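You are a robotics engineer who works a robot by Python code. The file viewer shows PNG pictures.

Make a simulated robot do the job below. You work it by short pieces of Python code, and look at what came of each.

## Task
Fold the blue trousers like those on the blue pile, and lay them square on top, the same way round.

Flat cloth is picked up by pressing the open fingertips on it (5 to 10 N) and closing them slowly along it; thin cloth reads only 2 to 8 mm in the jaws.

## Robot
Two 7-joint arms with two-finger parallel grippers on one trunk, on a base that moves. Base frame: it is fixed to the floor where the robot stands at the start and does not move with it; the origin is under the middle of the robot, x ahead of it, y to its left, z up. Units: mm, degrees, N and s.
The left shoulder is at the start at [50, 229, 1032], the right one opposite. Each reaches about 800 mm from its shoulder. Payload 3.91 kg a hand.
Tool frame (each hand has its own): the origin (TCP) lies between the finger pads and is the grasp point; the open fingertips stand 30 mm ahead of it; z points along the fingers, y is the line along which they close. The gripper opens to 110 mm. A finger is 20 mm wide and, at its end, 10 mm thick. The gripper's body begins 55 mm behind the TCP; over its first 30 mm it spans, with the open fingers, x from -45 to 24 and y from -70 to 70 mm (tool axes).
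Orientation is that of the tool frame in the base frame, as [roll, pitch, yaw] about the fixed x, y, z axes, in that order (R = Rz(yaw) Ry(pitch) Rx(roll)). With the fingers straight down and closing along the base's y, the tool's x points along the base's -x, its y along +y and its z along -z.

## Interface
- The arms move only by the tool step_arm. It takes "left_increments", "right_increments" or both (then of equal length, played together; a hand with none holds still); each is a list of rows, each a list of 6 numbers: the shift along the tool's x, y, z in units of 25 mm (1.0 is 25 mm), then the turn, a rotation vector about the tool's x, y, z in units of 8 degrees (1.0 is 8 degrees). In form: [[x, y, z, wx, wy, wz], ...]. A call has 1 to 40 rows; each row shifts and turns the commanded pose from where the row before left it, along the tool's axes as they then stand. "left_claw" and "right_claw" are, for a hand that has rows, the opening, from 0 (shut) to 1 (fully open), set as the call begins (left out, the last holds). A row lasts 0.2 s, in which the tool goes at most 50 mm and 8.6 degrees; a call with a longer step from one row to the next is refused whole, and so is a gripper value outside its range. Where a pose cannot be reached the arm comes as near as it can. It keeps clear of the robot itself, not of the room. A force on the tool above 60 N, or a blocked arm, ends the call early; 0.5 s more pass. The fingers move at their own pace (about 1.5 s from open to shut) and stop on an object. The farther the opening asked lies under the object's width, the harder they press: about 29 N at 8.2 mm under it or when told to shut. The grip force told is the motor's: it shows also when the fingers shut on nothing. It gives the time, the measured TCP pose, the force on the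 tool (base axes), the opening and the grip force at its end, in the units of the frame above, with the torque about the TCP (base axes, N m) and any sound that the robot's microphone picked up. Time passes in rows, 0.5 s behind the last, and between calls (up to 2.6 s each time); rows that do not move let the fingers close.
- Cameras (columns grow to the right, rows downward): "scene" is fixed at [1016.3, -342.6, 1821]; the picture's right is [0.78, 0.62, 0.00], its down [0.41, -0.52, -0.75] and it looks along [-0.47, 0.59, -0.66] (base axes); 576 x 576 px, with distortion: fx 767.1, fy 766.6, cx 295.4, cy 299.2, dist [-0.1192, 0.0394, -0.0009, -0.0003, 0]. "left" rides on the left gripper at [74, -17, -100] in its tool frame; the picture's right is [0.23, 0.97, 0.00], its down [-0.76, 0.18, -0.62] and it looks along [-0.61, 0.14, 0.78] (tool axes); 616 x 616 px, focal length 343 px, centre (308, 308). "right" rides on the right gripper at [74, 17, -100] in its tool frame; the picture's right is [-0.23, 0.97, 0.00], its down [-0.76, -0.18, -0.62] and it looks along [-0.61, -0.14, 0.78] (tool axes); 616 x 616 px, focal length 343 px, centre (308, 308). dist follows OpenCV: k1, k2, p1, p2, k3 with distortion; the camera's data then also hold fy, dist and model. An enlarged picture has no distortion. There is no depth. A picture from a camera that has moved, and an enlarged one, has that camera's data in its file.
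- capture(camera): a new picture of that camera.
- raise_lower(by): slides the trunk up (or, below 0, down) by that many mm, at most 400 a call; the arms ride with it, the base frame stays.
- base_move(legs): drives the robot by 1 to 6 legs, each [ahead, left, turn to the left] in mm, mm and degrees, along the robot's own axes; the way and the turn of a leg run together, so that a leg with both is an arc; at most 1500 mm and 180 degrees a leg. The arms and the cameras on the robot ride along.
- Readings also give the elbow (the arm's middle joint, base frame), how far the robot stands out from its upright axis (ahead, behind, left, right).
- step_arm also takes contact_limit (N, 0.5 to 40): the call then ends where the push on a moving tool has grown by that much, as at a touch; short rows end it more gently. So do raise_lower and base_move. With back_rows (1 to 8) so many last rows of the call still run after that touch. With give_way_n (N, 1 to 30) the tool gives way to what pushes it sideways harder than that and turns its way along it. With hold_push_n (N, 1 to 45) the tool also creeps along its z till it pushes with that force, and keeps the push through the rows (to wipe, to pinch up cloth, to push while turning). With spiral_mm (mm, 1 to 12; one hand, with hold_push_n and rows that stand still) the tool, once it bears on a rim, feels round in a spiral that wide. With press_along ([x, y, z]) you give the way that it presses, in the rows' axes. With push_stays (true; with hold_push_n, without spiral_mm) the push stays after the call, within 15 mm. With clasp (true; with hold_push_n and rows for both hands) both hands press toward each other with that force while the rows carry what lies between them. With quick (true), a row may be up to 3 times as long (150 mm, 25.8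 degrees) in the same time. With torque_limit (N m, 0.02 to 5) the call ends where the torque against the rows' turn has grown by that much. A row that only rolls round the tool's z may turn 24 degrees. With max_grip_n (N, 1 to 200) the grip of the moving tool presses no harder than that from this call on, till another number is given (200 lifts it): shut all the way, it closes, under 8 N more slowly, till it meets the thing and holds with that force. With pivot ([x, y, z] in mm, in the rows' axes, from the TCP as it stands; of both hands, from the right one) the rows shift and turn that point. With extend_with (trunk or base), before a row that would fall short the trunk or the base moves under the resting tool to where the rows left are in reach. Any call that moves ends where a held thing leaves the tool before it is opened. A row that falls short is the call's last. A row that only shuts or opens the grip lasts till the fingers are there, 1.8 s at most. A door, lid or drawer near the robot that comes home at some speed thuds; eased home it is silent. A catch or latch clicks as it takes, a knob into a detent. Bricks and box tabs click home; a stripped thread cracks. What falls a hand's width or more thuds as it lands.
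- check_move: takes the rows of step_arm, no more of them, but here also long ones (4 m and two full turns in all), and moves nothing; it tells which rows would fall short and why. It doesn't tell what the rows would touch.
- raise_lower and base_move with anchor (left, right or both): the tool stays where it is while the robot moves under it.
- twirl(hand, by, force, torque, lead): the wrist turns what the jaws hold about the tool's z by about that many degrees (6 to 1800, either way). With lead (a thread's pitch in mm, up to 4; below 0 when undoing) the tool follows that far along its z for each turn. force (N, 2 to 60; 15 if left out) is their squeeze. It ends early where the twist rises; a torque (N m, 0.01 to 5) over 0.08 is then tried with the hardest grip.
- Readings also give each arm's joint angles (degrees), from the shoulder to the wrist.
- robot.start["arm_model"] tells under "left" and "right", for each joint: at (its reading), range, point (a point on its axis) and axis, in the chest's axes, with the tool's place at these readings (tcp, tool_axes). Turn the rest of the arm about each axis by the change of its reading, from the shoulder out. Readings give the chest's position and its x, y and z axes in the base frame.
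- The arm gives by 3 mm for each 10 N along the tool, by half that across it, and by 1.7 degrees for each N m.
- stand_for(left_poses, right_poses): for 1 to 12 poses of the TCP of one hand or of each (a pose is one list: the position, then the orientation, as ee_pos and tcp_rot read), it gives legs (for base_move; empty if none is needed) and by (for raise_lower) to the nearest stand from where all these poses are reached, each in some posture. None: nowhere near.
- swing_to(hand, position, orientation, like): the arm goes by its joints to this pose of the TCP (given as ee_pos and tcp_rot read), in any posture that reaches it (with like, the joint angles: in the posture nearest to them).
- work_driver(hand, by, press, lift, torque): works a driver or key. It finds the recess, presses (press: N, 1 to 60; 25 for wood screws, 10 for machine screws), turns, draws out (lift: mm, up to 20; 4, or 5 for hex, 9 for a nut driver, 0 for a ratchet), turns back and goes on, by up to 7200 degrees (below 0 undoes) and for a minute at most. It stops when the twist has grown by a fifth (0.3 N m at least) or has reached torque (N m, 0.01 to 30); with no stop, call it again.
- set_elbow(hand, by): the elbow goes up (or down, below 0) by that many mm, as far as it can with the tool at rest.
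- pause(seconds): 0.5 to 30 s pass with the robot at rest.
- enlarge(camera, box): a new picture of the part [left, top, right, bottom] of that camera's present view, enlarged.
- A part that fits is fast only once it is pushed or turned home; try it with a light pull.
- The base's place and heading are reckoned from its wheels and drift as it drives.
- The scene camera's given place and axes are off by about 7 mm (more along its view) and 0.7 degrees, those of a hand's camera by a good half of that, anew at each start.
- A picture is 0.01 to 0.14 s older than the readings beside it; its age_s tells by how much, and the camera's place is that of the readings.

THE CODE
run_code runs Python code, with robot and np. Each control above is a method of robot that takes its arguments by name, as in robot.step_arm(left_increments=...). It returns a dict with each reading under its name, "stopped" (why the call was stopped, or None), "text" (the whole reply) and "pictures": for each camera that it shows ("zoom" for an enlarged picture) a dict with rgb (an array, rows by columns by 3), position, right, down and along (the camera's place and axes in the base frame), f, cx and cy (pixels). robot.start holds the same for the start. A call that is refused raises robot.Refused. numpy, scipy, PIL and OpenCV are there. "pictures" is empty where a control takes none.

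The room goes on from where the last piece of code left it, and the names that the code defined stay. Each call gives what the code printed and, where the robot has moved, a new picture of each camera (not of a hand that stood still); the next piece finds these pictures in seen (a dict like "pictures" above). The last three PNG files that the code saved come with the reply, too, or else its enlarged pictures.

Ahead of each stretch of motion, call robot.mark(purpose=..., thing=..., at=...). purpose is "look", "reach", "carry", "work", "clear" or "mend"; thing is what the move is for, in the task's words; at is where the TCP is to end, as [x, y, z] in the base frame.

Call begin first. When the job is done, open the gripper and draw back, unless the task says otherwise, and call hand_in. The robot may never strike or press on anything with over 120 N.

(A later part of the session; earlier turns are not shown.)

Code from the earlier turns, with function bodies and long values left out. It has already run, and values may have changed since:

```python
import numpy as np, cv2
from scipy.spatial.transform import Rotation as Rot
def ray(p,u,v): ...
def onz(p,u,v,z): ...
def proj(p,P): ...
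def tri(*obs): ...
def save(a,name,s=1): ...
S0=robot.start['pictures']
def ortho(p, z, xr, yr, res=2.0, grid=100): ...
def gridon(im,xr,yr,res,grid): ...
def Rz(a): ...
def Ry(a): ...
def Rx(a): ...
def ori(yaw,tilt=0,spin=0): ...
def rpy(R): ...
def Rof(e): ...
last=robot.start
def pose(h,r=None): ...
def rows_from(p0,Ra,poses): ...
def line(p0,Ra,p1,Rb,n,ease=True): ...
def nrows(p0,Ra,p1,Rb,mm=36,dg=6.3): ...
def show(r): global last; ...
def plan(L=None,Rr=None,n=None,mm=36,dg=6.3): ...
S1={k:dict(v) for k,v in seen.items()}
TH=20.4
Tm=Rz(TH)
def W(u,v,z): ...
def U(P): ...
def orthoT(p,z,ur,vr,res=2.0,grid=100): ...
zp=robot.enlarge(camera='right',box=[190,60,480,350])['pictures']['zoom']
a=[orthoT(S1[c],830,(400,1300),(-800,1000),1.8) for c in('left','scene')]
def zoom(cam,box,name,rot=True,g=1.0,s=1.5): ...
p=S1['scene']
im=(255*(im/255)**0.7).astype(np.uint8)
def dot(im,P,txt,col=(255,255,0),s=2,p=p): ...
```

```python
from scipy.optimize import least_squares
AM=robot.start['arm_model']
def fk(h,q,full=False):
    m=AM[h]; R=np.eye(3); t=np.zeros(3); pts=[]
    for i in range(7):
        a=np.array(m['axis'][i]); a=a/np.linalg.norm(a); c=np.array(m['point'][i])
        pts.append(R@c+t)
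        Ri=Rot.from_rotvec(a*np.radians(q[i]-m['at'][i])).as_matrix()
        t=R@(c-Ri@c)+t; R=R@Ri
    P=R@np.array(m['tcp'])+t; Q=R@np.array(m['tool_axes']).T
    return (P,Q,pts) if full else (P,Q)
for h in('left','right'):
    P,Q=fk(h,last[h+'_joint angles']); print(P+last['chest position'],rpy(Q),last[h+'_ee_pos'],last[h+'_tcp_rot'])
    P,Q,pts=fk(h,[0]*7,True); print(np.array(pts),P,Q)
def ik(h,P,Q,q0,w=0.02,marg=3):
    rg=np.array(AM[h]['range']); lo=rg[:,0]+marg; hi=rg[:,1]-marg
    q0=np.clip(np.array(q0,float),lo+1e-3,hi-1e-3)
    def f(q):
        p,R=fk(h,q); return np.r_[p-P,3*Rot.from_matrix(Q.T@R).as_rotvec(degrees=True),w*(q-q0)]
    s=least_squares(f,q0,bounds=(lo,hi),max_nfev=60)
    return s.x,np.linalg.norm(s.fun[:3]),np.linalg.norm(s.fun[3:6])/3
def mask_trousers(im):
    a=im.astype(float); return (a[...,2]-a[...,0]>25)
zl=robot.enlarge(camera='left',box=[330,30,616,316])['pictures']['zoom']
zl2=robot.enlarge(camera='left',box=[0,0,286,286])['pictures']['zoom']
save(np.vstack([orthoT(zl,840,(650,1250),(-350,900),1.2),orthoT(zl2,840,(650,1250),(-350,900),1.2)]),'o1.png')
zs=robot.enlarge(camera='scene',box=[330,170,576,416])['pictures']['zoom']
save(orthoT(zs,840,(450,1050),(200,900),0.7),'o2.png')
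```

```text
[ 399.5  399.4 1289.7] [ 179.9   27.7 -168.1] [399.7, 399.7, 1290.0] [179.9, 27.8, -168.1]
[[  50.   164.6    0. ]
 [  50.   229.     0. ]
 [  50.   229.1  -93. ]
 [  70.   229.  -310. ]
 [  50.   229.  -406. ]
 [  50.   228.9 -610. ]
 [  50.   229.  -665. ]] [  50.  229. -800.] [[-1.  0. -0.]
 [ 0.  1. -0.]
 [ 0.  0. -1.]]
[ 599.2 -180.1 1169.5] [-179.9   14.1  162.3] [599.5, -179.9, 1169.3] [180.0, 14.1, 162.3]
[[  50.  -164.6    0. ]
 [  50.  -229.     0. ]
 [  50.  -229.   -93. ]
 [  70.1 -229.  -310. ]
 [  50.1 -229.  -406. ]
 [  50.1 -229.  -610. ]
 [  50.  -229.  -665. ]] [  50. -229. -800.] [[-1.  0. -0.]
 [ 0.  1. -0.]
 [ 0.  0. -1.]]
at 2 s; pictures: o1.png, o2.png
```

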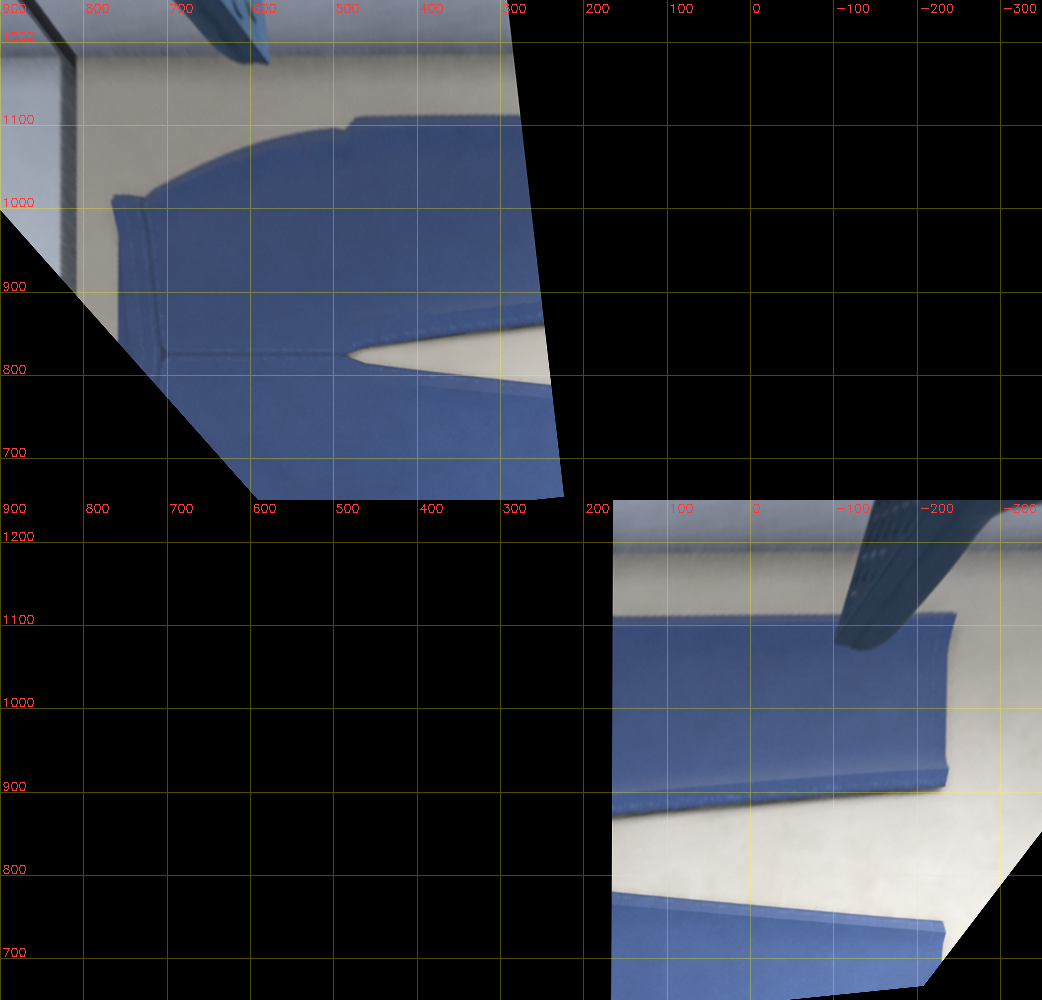

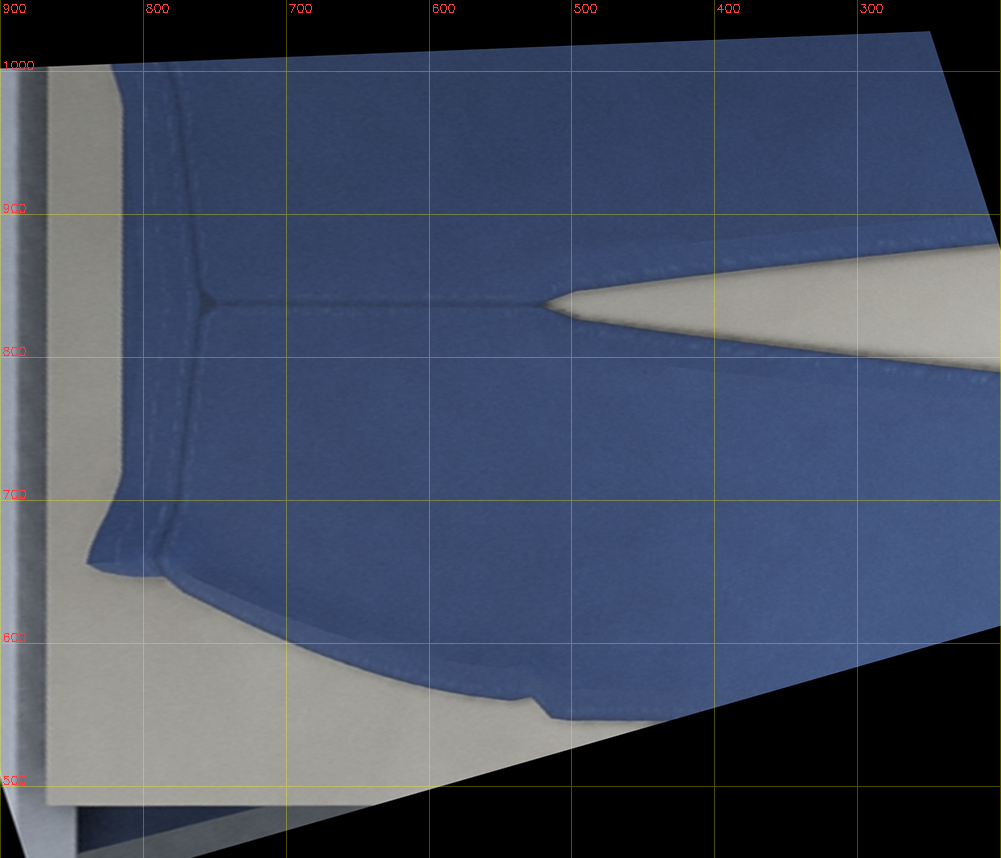

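```python
def P6(P,Q): return [float(x) for x in (*P,*rpy(Q))]
def tipTCP(tip,Q): return np.array(tip,float)-30*Q[:,2]
for tilt in (0,30,45,55):
    QL=ori(TH+15,tilt); QR=ori(TH-8,tilt)
    r=robot.stand_for(left_poses=[P6(tipTCP(W(1053,635,845),QL),QL)],right_poses=[P6(tipTCP(W(1092,-187,845),QR),QR)])
    print(tilt,{k:v for k,v in r.items() if k!='pictures'})
# probe the belly with the right hand (virtual)
p0,Ra=pose('right')
for z in (830,):
    Q=ori(0,0)
    path=[(np.array([330,-60,z]),Q)]+[(np.array([x,-20,z]),Q) for x in range(300,80,-20)]
    print(robot.check_move(right_increments=rows_from(p0,Ra,path))['text'])
```

```text
0 {'stopped': None, 'text': 'legs: None\nby: None', 'legs': None, 'by': None}
30 {'stopped': None, 'text': 'legs: None\nby: None', 'legs': None, 'by': None}
45 {'stopped': None, 'text': 'legs: None\nby: None', 'legs': None, 'by': None}
55 {'stopped': None, 'text': 'legs: [[225.0, 300.0, 0.0], [0.0, 0.0, 30.0]]\nby: 0.0', 'legs': [[225.0, 300.0, 0.0], [0.0, 0.0, 30.0]], 'by': 0.0}
right hand would fall short: row 6, 7, 8, 9, 10, 11, 12 (row 6: the arm would meet the robot's body; short by 9.0 mm and 0.0 degrees; no clear posture reaches the last pose from here; it does with the base -200.0 mm ahead and 0.0 to the left; with extend_with the robot looks for a place from which the rows are in reach)
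at 2 s; pictures: scene
```

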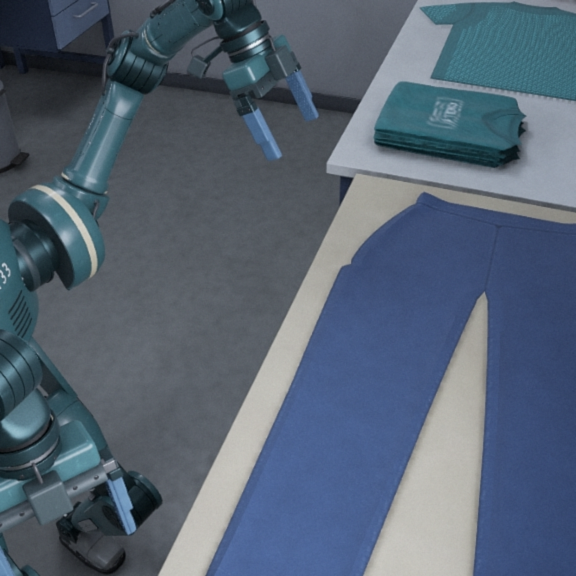

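```python
import re
def chk(h,path):
    p0,Ra=pose(h); return robot.check_move(**{h+'_increments':rows_from(p0,Ra,path)})['text']
for z,y in ((840,0),(810,0),(780,0),(810,-100),(810,-170),(700,-120),(950,0)):
    pre=[(np.array([450,-150,950.]),ori(-70,0)),(np.array([420,-100,950.]),ori(-130,10))]
    Q=ori(-180,35)
    xs=list(range(220,20,-10))
    path=pre+[(tipTCP([x,y,z],Q),Q) for x in xs]
    t=chk('right',path)
    m=re.search(r'\(row (\d+): ([^;]*); short by ([\d.]+)',t)
    print(z,y,(xs[int(m.group(1))-3],m.group(1),m.group(2),m.group(3)) if m else t)
```

```text
840 0 (110, '14', "the arm would meet the robot's body", '10.0')
810 0 (100, '15', "the arm would meet the robot's body", '11.0')
780 0 (100, '15', "the arm would meet the robot's body", '11.0')
810 -100 (100, '15', 'joint 4 at its end (1 is at the shoulder)', '12.0')
810 -170 (130, '12', 'joint 4 at its end (1 is at the shoulder)', '9.0')
700 -120 (100, '15', "the arm would meet the robot's body", '11.0')
950 0 (140, '11', "the arm would meet the robot's body", '5.0')
at 2 s; pictures: scene
```

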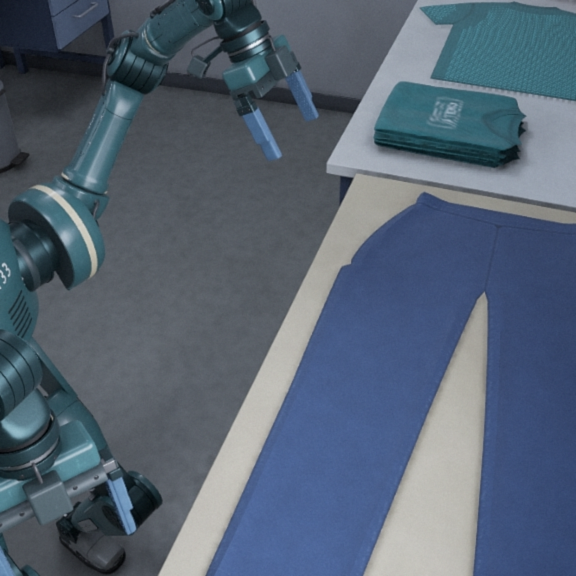

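```python
def rel(tipT,stand,cz=1032):  # table coords -> chest coords for a stand square to the table
    return np.array([tipT[0]-stand[0],tipT[1]-stand[1],tipT[2]-cz])
st=(325,165)
cases={'left':[((985,635,950),22,40,st),((1045,640,838),22,40,st),((828,600,1050),0,55,st),((828,600,1050),0,55,(50,165)),((611,600,860),-10,60,(50,165))],
       'right':[((1030,-167,950),0,40,st),((1091,-167,838),0,40,st),((828,-122,1090),0,55,st),((828,-122,1090),0,55,(50,165)),((565,-122,860),0,60,(50,165))]}
sol={}
for h,q0 in (('left',[90,35,-90,35,-90,50,0]),('left',[90,35,90,35,90,50,0]),('right',[100,20,-100,35,-80,60,0])):
    q=q0; print(h)
    for i,(tip,yaw,tilt,s) in enumerate(cases[h]):
        Q=ori(yaw,tilt,180); P=tipTCP(rel(tip,s),Q)
        q,e1,e2=ik(h,P,Q,q); print('  ',q,round(e1,1),round(e2,1),'elbow',fk(h,q,True)[2][3])
```

```text
left
   [ 101.8   55.6  -92.5   70.3 -110.9   67.2   40. ] 0.0 0.0 elbow [237.5 473.7  38.2]
   [  88.7   43.4  -93.2   48.3 -109.8   51.6   35.2] 0.0 0.0 elbow [288.8 427.5  -6.7]
   [ 105.1   88.8  -77.   112.8 -101.9   65.6   26.5] 0.0 0.0 elbow [ 73.8 538.5  11.1]
   [101.2  32.8 -75.4  26.9 -97.3  53.1  -8.3] 0.1 0.0 elbow [314.8 380.8  57.7]
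   [  80.8   86.9  -91.7  104.  -111.6   20.8   21. ] 0.0 0.0 elbow [ 86.1 537.4  -6.5]
left
   [102.9 -13.3  94.3  70.4 102.6  60.8 -40.8] 0.0 0.0 elbow [348.9 176.9  66.8]
   [ 90.2  -3.9  96.9  48.4 104.1  48.8 -30.1] 0.0 0.0 elbow [360.6 227.7  -1.2]
   [104.9 -20.   76.9 112.8 125.8 101.4 -84.7] 0.0 0.0 elbow [336.8 141.3  80.9]
   [101.9   7.   78.5  26.9 126.1  59.9 -39.4] 0.1 0.0 elbow [347.8 286.4  67.1]
   [  86.8  -14.4   98.   104.1  154.    94.9 -101.9] 0.0 0.0 elbow [354.5 170.9 -19.8]
right
   [ 107.5   43.4 -104.4   67.   -94.6   56.3   27.1] 0.0 0.0 elbow [ 279.2 -427.7   66.9]
   [  91.7   30.3 -102.    41.8  -90.5   44.6   15.4] 0.0 0.0 elbow [ 327.6 -368.5    4.1]
   [ 120.2   69.1  -85.6  121.3 -107.5   78.7   53.6] 0.0 0.0 elbow [ 161.1 -511.5   66.4]
   [ 107.1   27.3  -85.9   43.9 -105.1   56.7   19.9] 0.0 0.0 elbow [ 321.8 -353.3   84.9]
   [  80.2   75.5  -93.2  131.5 -159.6   57.4   79.5] 0.0 0.0 elbow [ 145.2 -524.2  -17.6]
at 2 s; pictures: none, as the robot has not moved
```

```python
qa=np.array(last['left_joint angles'])
for qb in ([101.8,55.6,-92.5,70.3,-110.9,67.2,40.],[101.8,55.6,-92.5,70.3,69.1,-67.2,40.]):
    print(qb)
    for s in np.linspace(0,1,7):
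        P,Q=fk('left',qa+(np.array(qb)-qa)*s); print('  ',P+[0,0,1032],Q[:,2]*10)
# right hand: turn clockwise half a turn on the way to its ready pose
def path_param(h,P1,a0,a1,n):
    p0,_=pose(h); out=[]
    for t in np.arange(1,n+1)/n:
        s=0.6*t+0.4*(3*t*t-2*t**3)
        a=np.array(a0)+(np.array(a1)-np.array(a0))*s
        out.append((p0+(np.array(P1)-p0)*s,ori(*a)))
    return out
QR=ori(0,40,180); PR=tipTCP(rel((1030,-167,970),st)+[0,0,1032],QR); print(PR)
pr=path_param('right',PR,(-18,14,0),(0,40,-180),24)
rows=rows_from(*pose('right'),pr); print(np.abs(np.array(rows)).max(0), np.linalg.norm(np.array(rows)[:,3:],axis=1).max()*8)
print(robot.check_move(right_increments=rows)['text'])
```

```text
[101.8, 55.6, -92.5, 70.3, -110.9, 67.2, 40.0]
   [ 399.7  399.4 1290. ] [ 4.5  1.  -8.9]
   [ 367.2  661.4 1316.2] [ 6.2  6.4 -4.5]
   [ 330.5  807.7 1291.3] [5.2 8.5 0. ]
   [ 415.6  797.  1230.5] [7.1 6.4 3. ]
   [ 561.2  647.6 1131.1] [9.8 0.8 1.7]
   [ 635.6  485.6 1008.1] [ 8.8 -2.6 -4.1]
   [642.4 462.7 973.3] [ 6.   2.4 -7.7]
[101.8, 55.6, -92.5, 70.3, 69.1, -67.2, 40.0]
   [ 399.7  399.4 1290. ] [ 4.5  1.  -8.9]
   [ 348.4  567.2 1243. ] [ 5.3  1.4 -8.4]
   [ 330.7  666.9 1130.3] [ 5.2  1.1 -8.4]
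   [ 374.3  684.8 1008.3] [ 4.9  0.5 -8.7]
   [463.3 636.1 930.7] [ 4.7  0.2 -8.8]
   [562.1 551.8 920.4] [ 4.9  0.9 -8.7]
   [642.2 462.7 973.3] [ 6.   2.4 -7.7]
[ 685.7 -332.   993. ]
[0.3 0.2 0.4 0.2 0.1 1. ] 8.305770522303922
every row is in reach
at 2 s; pictures: scene
```

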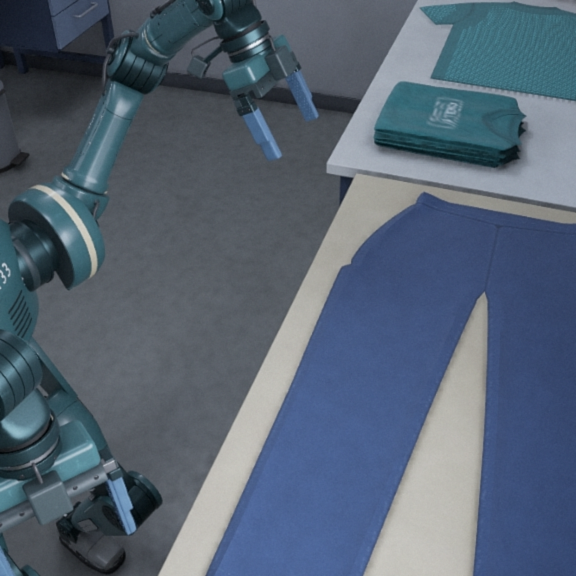

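```python
robot.mark(purpose='reach',thing='far leg of the blue trousers',at=[float(x) for x in W(1075,-167,860)])
r=robot.step_arm(right_increments=rows,right_claw=0.82); show(r)
S2=r['pictures']
QL=ori(22,40,180); PL=tipTCP(rel((985,635,970),st)+[0,0,1032],QL)
try:
    r=robot.swing_to(hand='left',position=[float(x) for x in PL],orientation=[float(x) for x in rpy(QL)],like=[101.8,55.6,-92.5,70.3,-110.9,67.2,40.]); show(r)
except robot.Refused as e: print('refused',e)
```

```text
stopped: None t 7.3
left [399.5, 399.8, 1290.2] [179.9, 27.8, -168.2] F [0.2, 0.1, 0.1] gap 110.0 gf 0.1 
    q [-2.3, 140.2, 33.5, 69.7, 126.4, -98.6, 20.0] el [75.9, 418.9, 1276.0]
right [685.1, -332.6, 993.2] [-179.7, -39.7, -0.6] F [-0.1, 0.0, 0.2] gap 90.0 gf 0.0 
    q [118.9, 39.4, -122.8, 65.4, -80.2, 50.6, 25.4] el [273.8, -413.1, 1143.0]
base [-0.2, 0.7, -0.0] chest [-0.1, 0.0, 1031.8] out [710.0, 300.0, 490.0, 480.0]
  * right joints allow a turn about the tool's z of [150.0, -190.0]
stopped: None t 14.3
left [641.7, 462.7, 993.2] [179.8, -40.1, 22.0] F [-0.1, 0.4, 0.3] gap 110.0 gf 0.1 
    q [101.0, 55.1, -87.4, 69.3, -112.1, 70.5, 38.0] el [239.9, 471.8, 1070.0]
right [684.9, -332.1, 993.4] [-179.9, -39.6, -0.3] F [0.0, 0.0, -0.1] gap 90.0 gf 0.1 
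    q [118.9, 39.4, -122.9, 65.5, -80.3, 50.6, 25.4] el [273.9, -413.0, 1144.0]
base [-0.2, 0.7, -0.0] chest [-0.3, 0.1, 1032.6] out [710.0, 300.0, 540.0, 480.0]
at 14 s; pictures: scene, right, left
```

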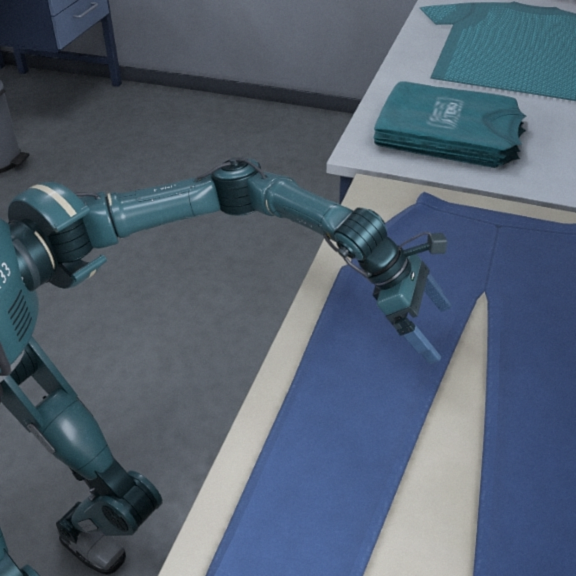

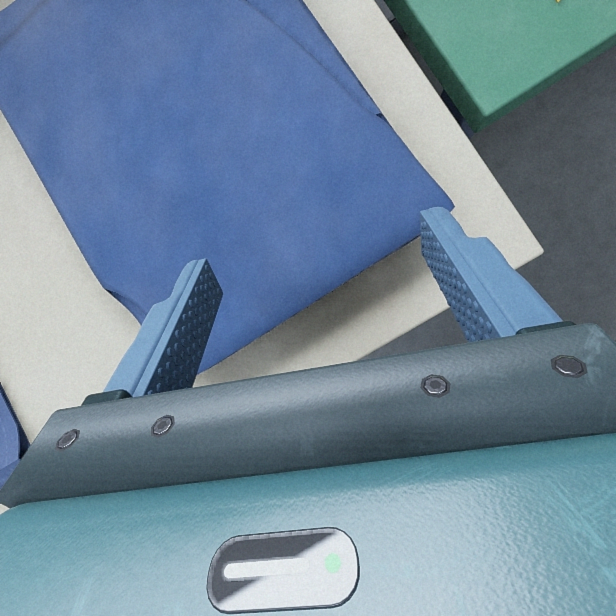

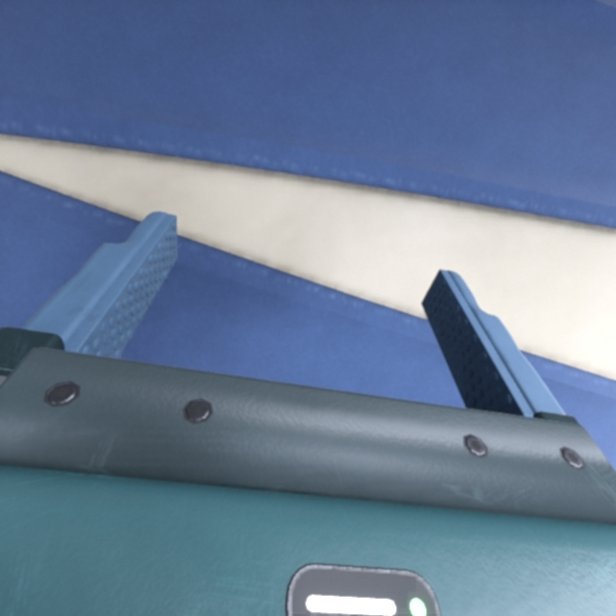

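```python
S3={k:dict(v) for k,v in seen.items()}
for nm,a,b in (('table corner',(151,233),(542,251)),('pile near right',(203,247),(454,208)),('pile crotch',(384,141),(104,290)),('green corner',(216,265),(482,127))):
    X,e=tri((S1['right'],*a),(S3['right'],*b)); print(nm,U(X),e)
save(np.hstack([orthoT(S1['right'],880,(450,1000),(-750,-300),0.9,50),orthoT(S3['right'],880,(450,1000),(-750,-300),0.9,50)]),'o1.png')
zs3=robot.enlarge(camera='scene',box=[340,215,500,375])['pictures']['zoom']
P,Q=pose('left')
im=zs3['rgb'].copy()
for y in(-65,-55,55,65):
    for x in(-10,10):
        u,v=proj(zs3,P+Q@[x,y,30])[0]; cv2.circle(im,(int(u),int(v)),2,(255,255,0),-1)
save(im,'o2.png',1.5)
zoom('right',[300,60,480,240],'c.png',rot=False,g=0.8)
```

```text
table corner [ 482.6 -706.9  829.4] [1.5, 1.5]
pile near right [ 545.5 -657.3  862.4] [3.7, 3.7]
pile crotch [ 641.8 -388.1  856.7] [3.3, 3.3]
green corner [ 599.  -733.9  805.6] [3.7, 3.7]
at 14 s; pictures: o1.png, o2.png, c.png
```

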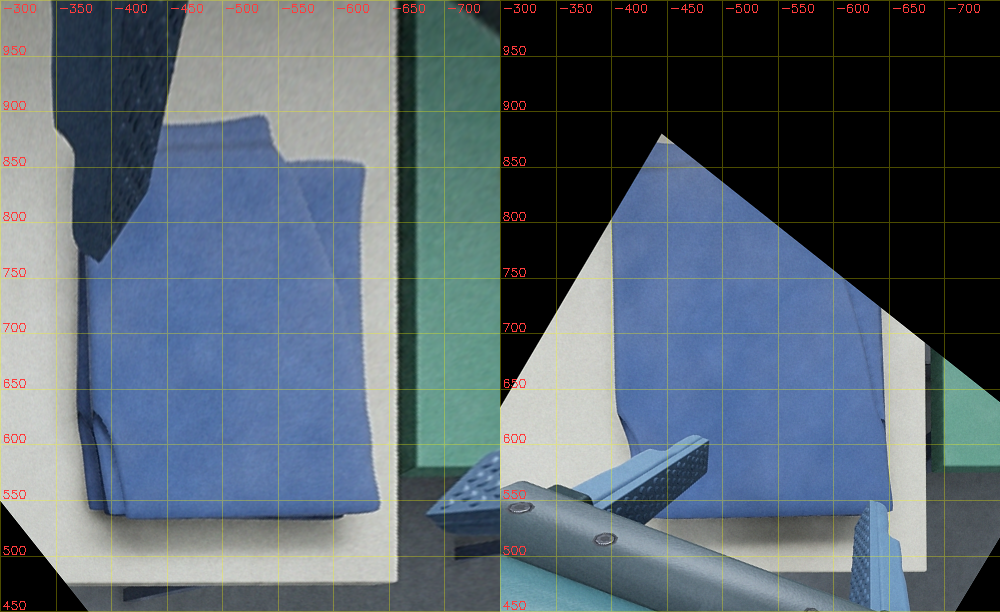

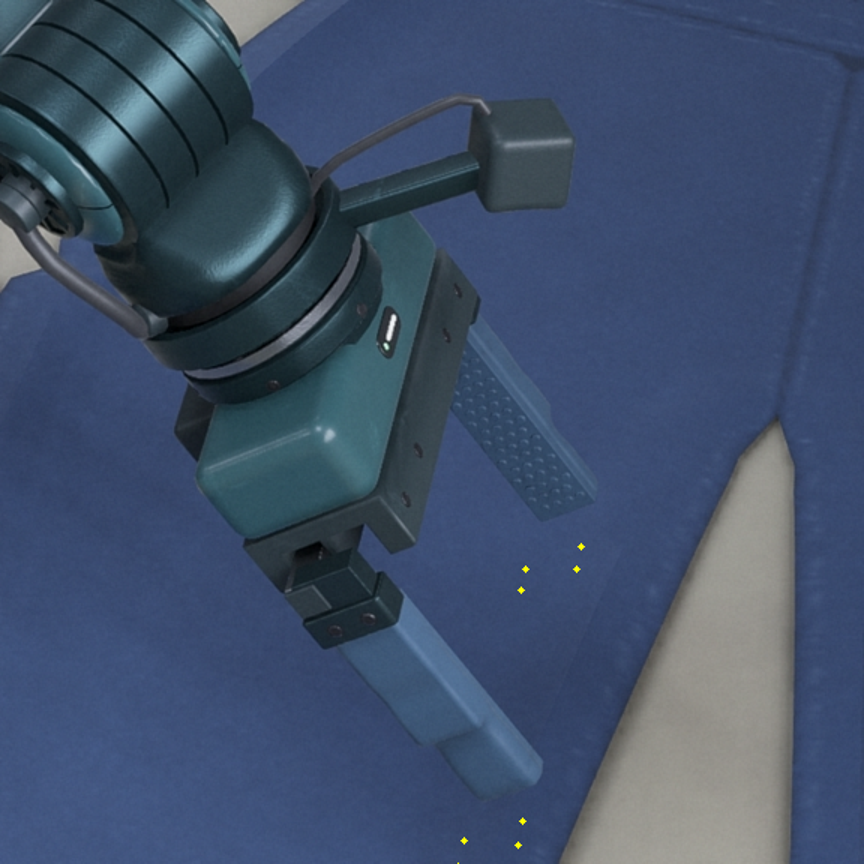

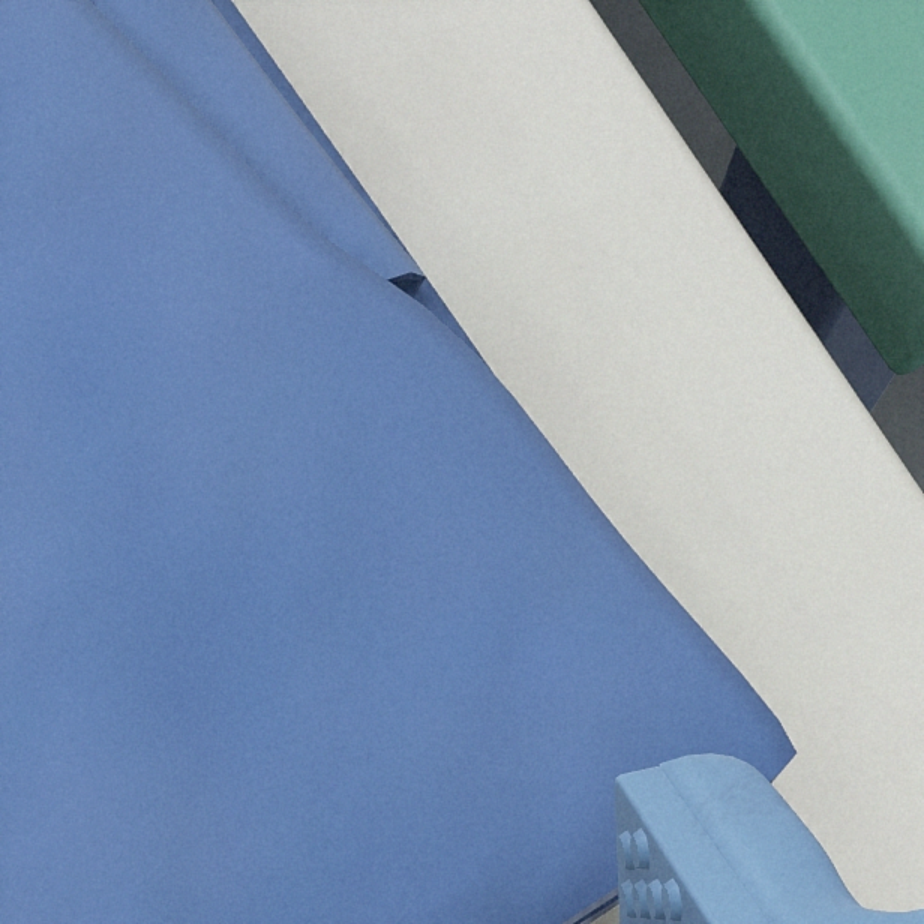

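```python
def leg_to(u,v,hd):
    x,y,h=last['robot x, y, heading']; T=W(u,v,0)[:2]-[x,y]; d=hd-h
    k=1 if abs(d)<1e-3 else np.sin(np.radians(d/2))/np.radians(d/2)
    b=Rz(-(h+d/2))[:2,:2]@T/k
    return [float(b[0]),float(b[1]),float(d)]
def where():
    x,y,h=last['robot x, y, heading']; print('base T',U([x,y,0])[:2],round(h-TH,1))
    for hh in('left','right'):
        P,Q=pose(hh); print(hh,'tcp T',U(P),'tip T',U(P+30*Q[:,2]))
lg=leg_to(255,165,TH); print(lg)
r=robot.base_move(legs=[lg]); show(r); where()
```

```text
[222.99981230712103, 207.921043911447, 20.4]
stopped: None t 17.1
left [623.3, 897.1, 993.2] [179.8, -40.2, 42.4] F [-0.1, 0.4, 0.1] gap 110.0 gf 0.0 
    q [100.9, 55.0, -87.4, 69.3, -112.0, 70.4, 38.0] el [243.0, 765.9, 1070.0]
right [940.0, 166.8, 993.4] [-179.8, -40.0, 20.0] F [0.1, 0.2, 0.0] gap 90.0 gf 0.1 
    q [119.0, 39.6, -123.0, 65.9, -80.7, 50.2, 25.8] el [583.0, -53.0, 1144.0]
base [184.6, 240.0, 20.1] chest [182.3, 239.8, 1032.7] out [710.0, 300.0, 540.0, 480.0]
base T [256.7 160.6] -0.3
left tcp T [896.9 623.6 993.2] tip T [914.9 630.7 970.3]
right tcp T [ 939.2 -171.3  993.4] tip T [ 958.5 -171.3  970.4]
at 17 s; pictures: scene, right, left
```

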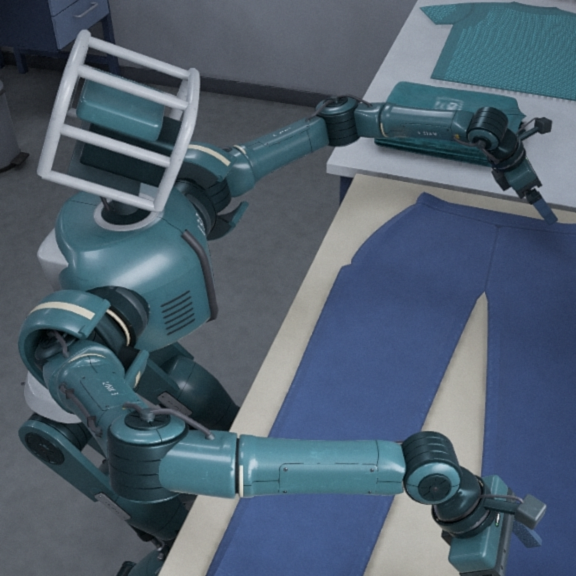

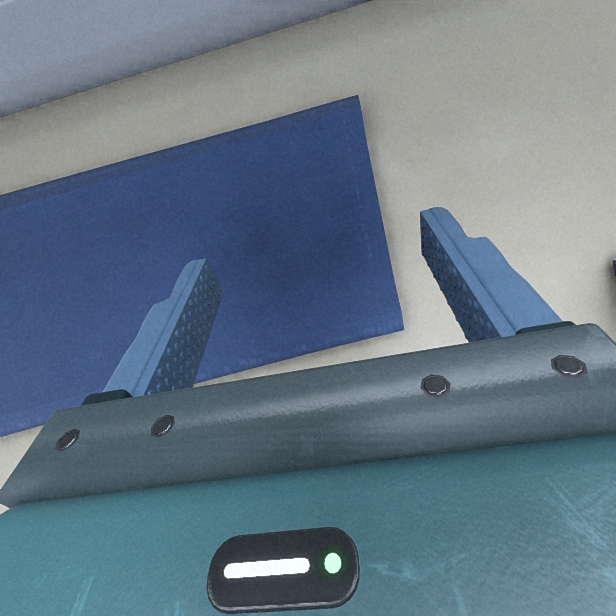

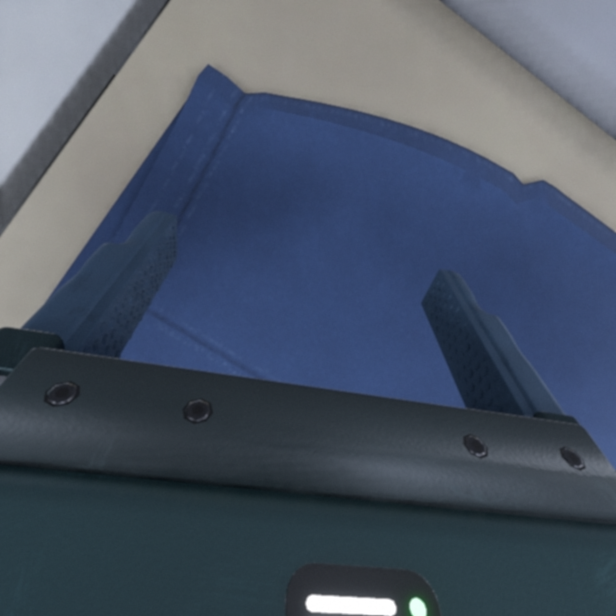

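```python
S4={k:dict(v) for k,v in seen.items()}
zl=robot.enlarge(camera='left',box=[20,40,340,360])['pictures']['zoom']
save(255*(zl['rgb']/255)**0.7,'a.png',1.4)
save(np.hstack([orthoT(S4['left'],834,(750,1250),(380,880),0.9,50),orthoT(S4['right'],834,(750,1250),(-400,100),0.9,50)]),'o1.png')
for nm,c,u,v in (('hem outer','right',358,96),('hem inner','right',403,330),('edge','right',0,194),('waist corner','left',208,65),('notch','left',541,180),('waistband seam','left',244,94)):
    print(nm,U(onz(S4[c],u,v,834)))
print(tri((S4['left'],208,65),(S1['left'],330+222*286/616,30+212*286/616)))
zs=robot.enlarge(camera='scene',box=[60,250,330,520])['pictures']['zoom']
save(255*(zs['rgb']/255)**0.7,'b.png',1.4)
```

```text
hem outer [1107.6 -220.5  834. ]
hem inner [ 911.3 -220.3  834. ]
edge [1107.7  130.1  834. ]
waist corner [1031.7  775.8  834. ]
notch [1127.3  478.8  834. ]
waistband seam [1029.1  740.4  834. ]
(array([ 530.3,  695.9, 1111.8]), [183.2, 183.2])
at 17 s; pictures: a.png, o1.png, b.png
```

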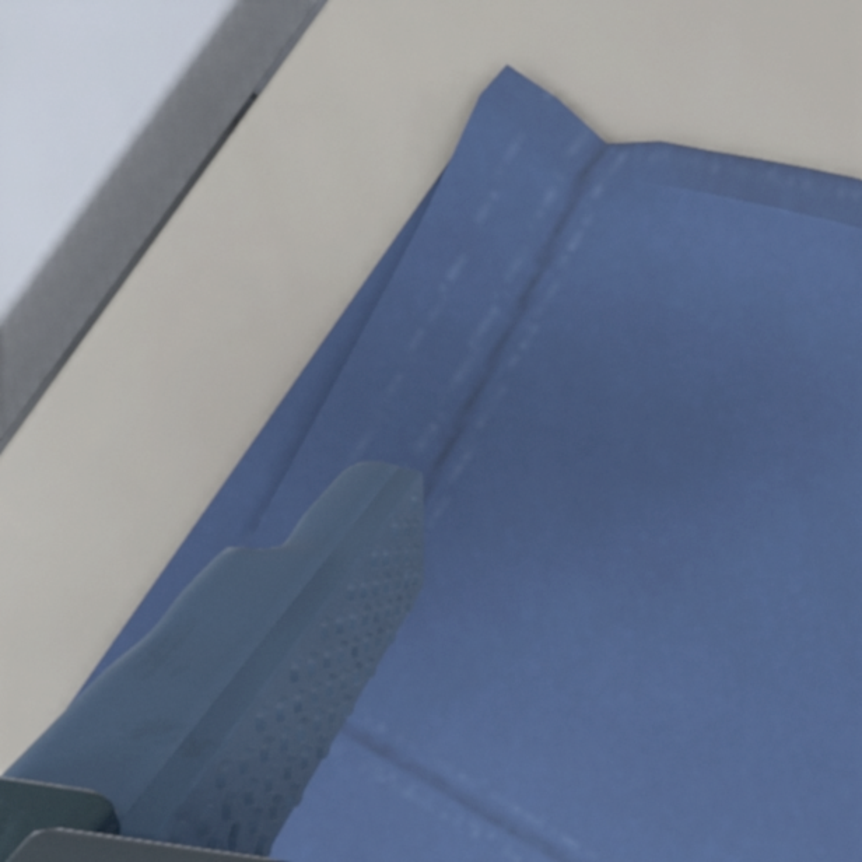

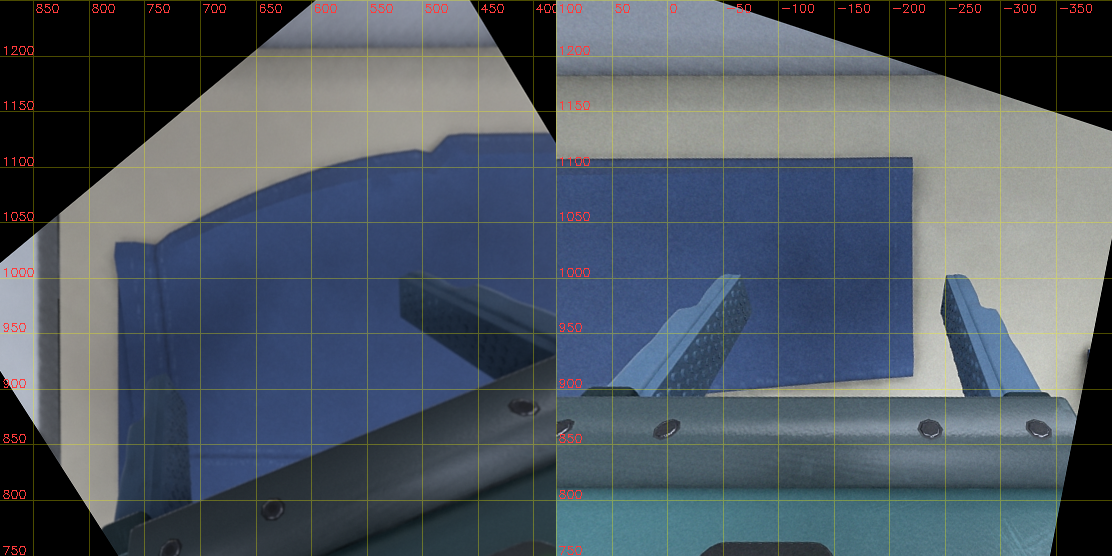

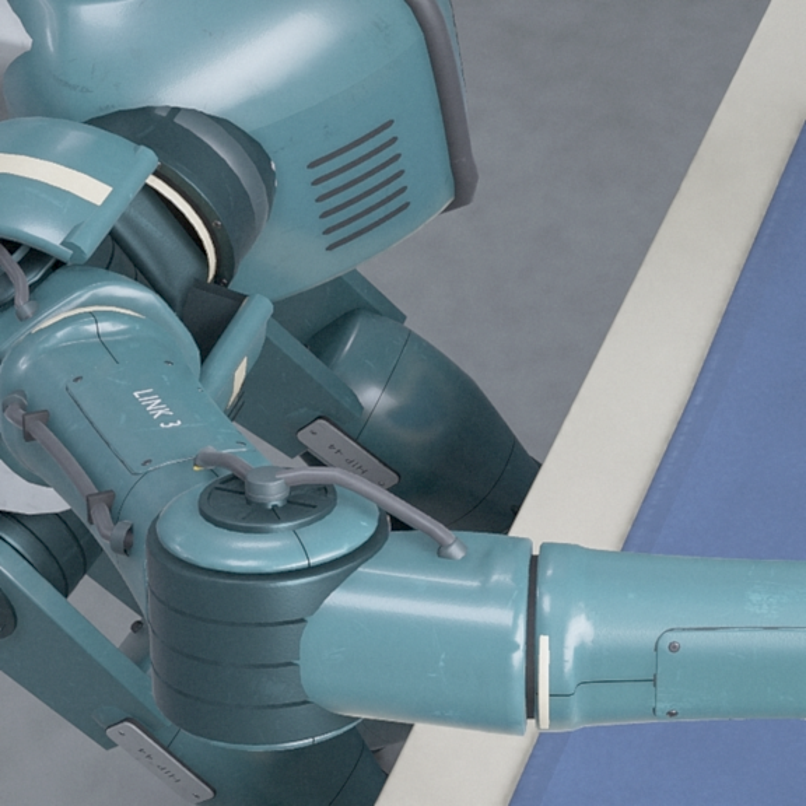

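```python
out=[]
for h,boxes in (('left',[[110,190,210,290],[400,250,500,350]]),('right',[[150,240,250,340],[400,190,500,290]])):
    P,Q=pose(h); g=last[h+'_finger_gap']/2; row=[]
    for b in boxes:
        z=robot.enlarge(camera=h,box=b)['pictures']['zoom']
        im=(255*(z['rgb']/255)**0.55).astype(np.uint8).copy()
        for sy in(-1,1):
            for x,y in((10,g),(-10,g),(10,g+10)):
                u,v=proj(z,P+Q@[x,sy*y,30])[0]; cv2.circle(im,(int(round(u)),int(round(v))),3,(255,0,0),-1)
        row.append(im)
    out.append(np.hstack(row))
save(np.vstack(out),'a.png')
```

```text
at 17 s; pictures: a.png
```

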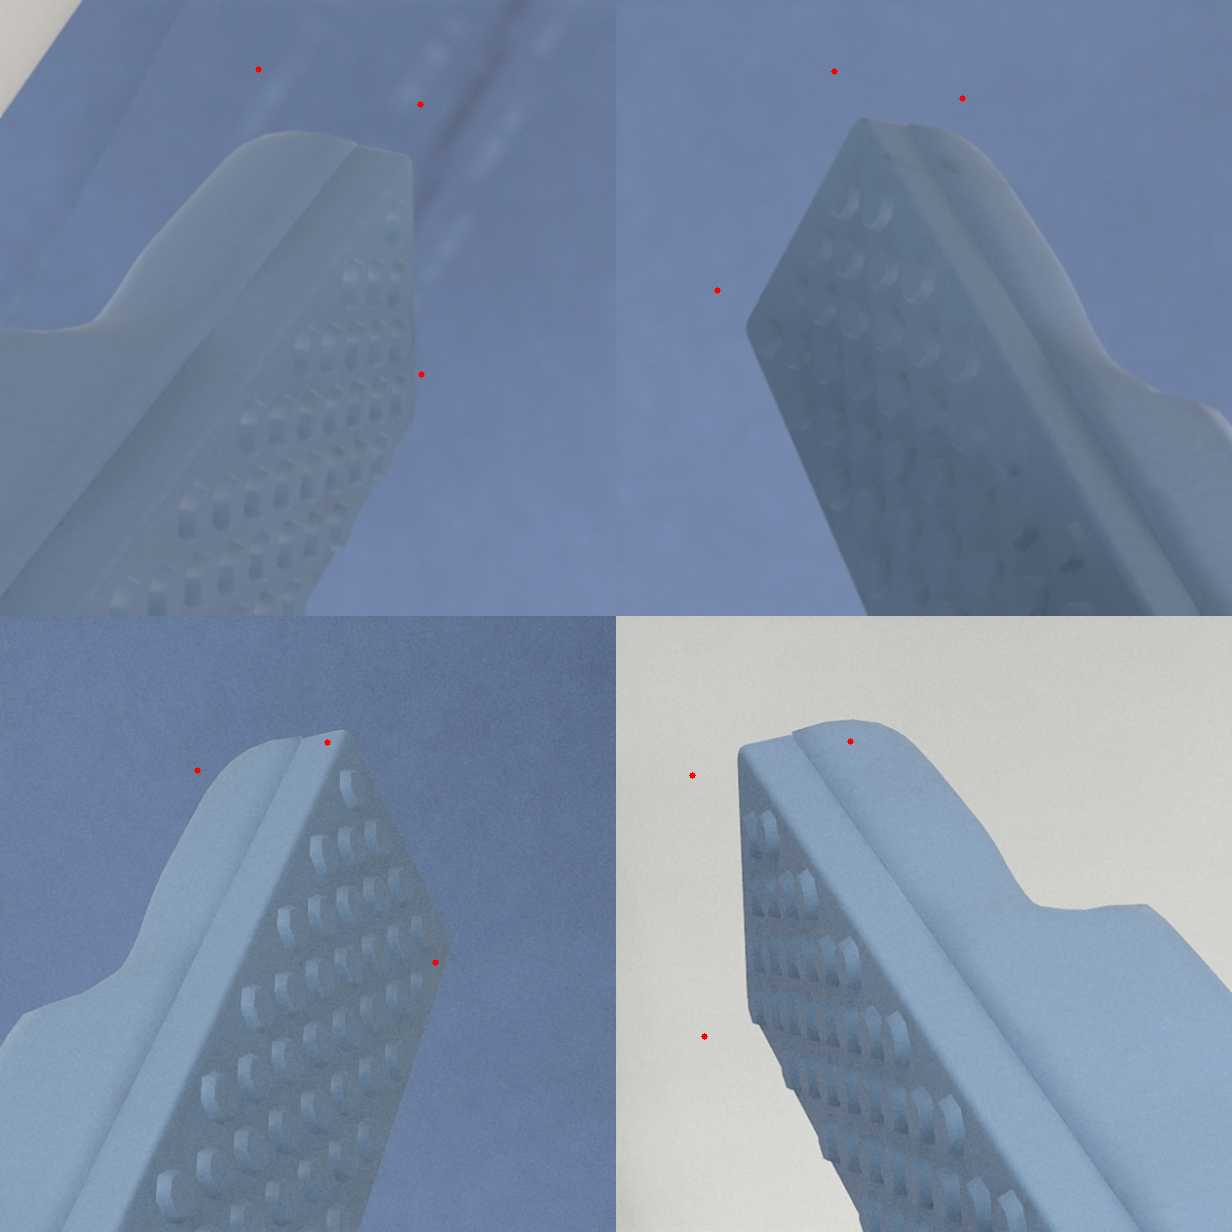

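```python
SS={0:S0,1:S1,3:S3,4:S4}
obs=[('tc',0,'right',61,379),('tc',1,'right',151,233),('tc',3,'right',542,251),
('nhi',1,'right',561,61),('nhi',1,'left',24,62),('fhi',4,'right',403,330),('fhi',1,'left',83,151),('fho',4,'right',358,96),('fho',1,'left',122,217),
('cr',0,'left',452,396),('cr',1,'left',469,160),('cr',0,'scene',485,291),('wj',0,'left',603,385),('wj',1,'left',591,176),('wj',0,'scene',498,226),
('nn',0,'left',487,237),('nn',0,'scene',351,264),('fn',1,'left',411,250),('fn',4,'left',541,180),('fw',1,'left',553,240),('fw',4,'left',208,65),
('nho',0,'right',322,277),('nho',0,'scene',207,574),('tl',0,'scene',355,175)]
def crops(obs,R=14,s=7,cols=6):
    tiles=[]
    for nm,k,c,u,v in obs:
        im=SS[k][c]['rgb']; M=np.array([[s,0,(R-u+0.5)*s-0.5],[0,s,(R-v+0.5)*s-0.5]],float)
        t=cv2.warpAffine(np.ascontiguousarray(im),M,(2*R*s,2*R*s),flags=cv2.INTER_CUBIC)
        t=(255*(t/255)**0.65).astype(np.uint8)
        cv2.drawMarker(t,(R*s,R*s),(255,0,0),cv2.MARKER_CROSS,10,1); cv2.putText(t,f'{nm} {k}{c[0]}',(3,14),0,0.5,(255,255,0),1); tiles.append(t)
    while len(tiles)%cols: tiles.append(np.zeros_like(tiles[0]))
    return np.vstack([np.hstack(tiles[i:i+cols]) for i in range(0,len(tiles),cols)])
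save(crops(obs),'a.png')
```

```text
at 17 s; pictures: a.png
```

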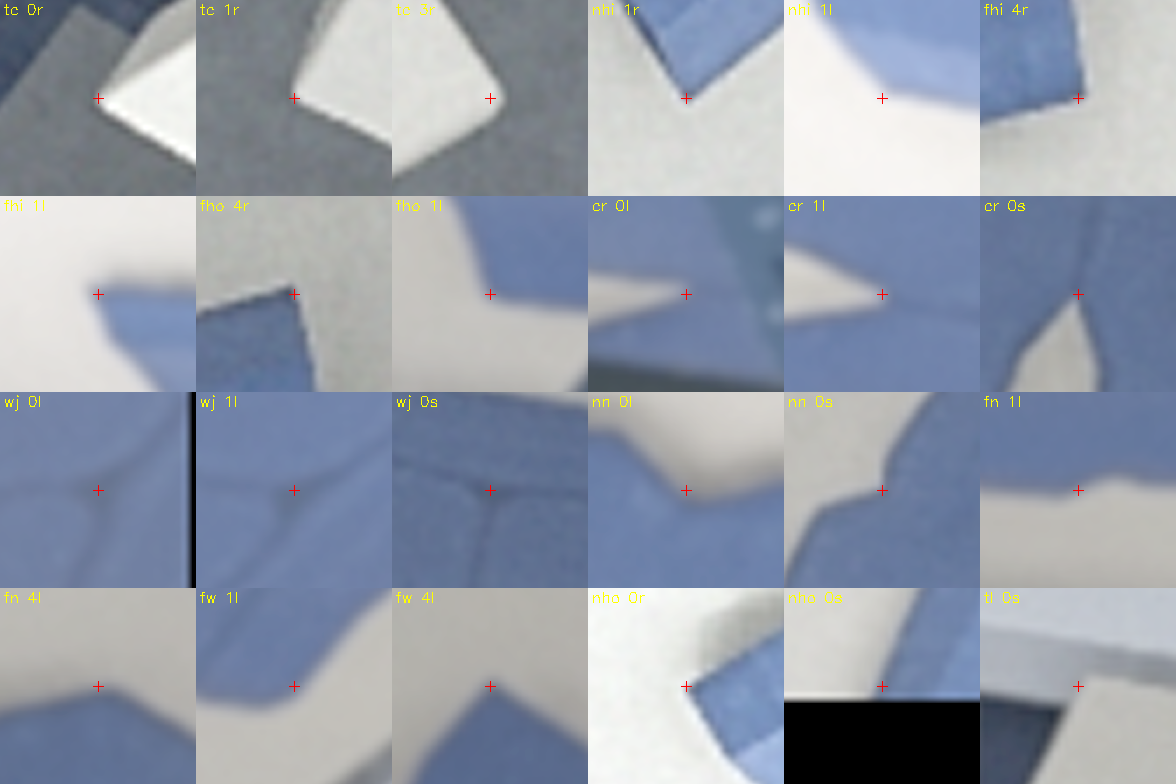

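```python
obs=[('tc',0,'right',60.5,379.5),('tc',1,'right',150.5,233),('tc',3,'right',544.5,251.3),
('nhi',1,'right',561,61),('nhi',1,'left',25,62.5),('fhi',4,'right',404,330),('fhi',1,'left',81,150),('fho',4,'right',358,95),('fho',1,'left',121,218),
('cr',0,'left',452,395),('cr',1,'left',470,160.5),('cr',0,'scene',485,291),('wj',0,'left',603,385),('wj',1,'left',590.5,176),('wj',0,'scene',497.5,226.5),
('nn',0,'left',487.5,239.5),('nn',0,'scene',351,264),('fn',1,'left',409,251),('fn',4,'left',542.5,180),('fw',1,'left',552,242.5),('fw',4,'left',208.5,64.5)]
# table front edge points (pixel) : all on one line at table height
edge=[(0,'scene',355.3,174.3),(0,'scene',158,576),(0,'left',0,226),(0,'left',616,149),(0,'right',616,36),(1,'right',279,0),(3,'right',357,362)]
def zpx(b,u,v): return None
# fingertip corners seen in the enlargements (raw px)
tips={'left':[([10,55,30],110+412*100/616,190+156*100/616),([-10,55,30],110+413*100/616,190+423*100/616),([10,-55,30],400+(863-616)*100/616,250+117*100/616),([-10,-55,30],400+(746-616)*100/616,250+328*100/616)],
      'right':[([10,45,30],150+347*100/616,240+(729-616)*100/616),([-10,45,30],150+455*100/616,240+(940-616)*100/616),([10,-45,30],400+(738-616)*100/616,190+(748-616)*100/616),([-10,-45,30],400+(749-616)*100/616,190+(1020-616)*100/616)]}
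for h in tips:
    P,Q=pose(h); print(h,[proj(S4[h],P+Q@np.array(t[0]))[0] for t in tips[h]],[(round(t[1],1),round(t[2],1)) for t in tips[h]])
```

```text
left [array([435.4, 261.5]), array([416.4, 297.1]), array([178.2, 206.9]), array([178.4, 250.7])] [(176.9, 215.3), (177.0, 258.7), (440.1, 269.0), (421.1, 303.2)]
right [array([412.3, 215.8]), array([414.3, 258.2]), array([203. , 260.5]), array([220.5, 296.2])] [(206.3, 258.3), (223.9, 292.6), (419.8, 211.4), (421.6, 255.6)]
at 17 s; pictures: none, as the robot has not moved
```

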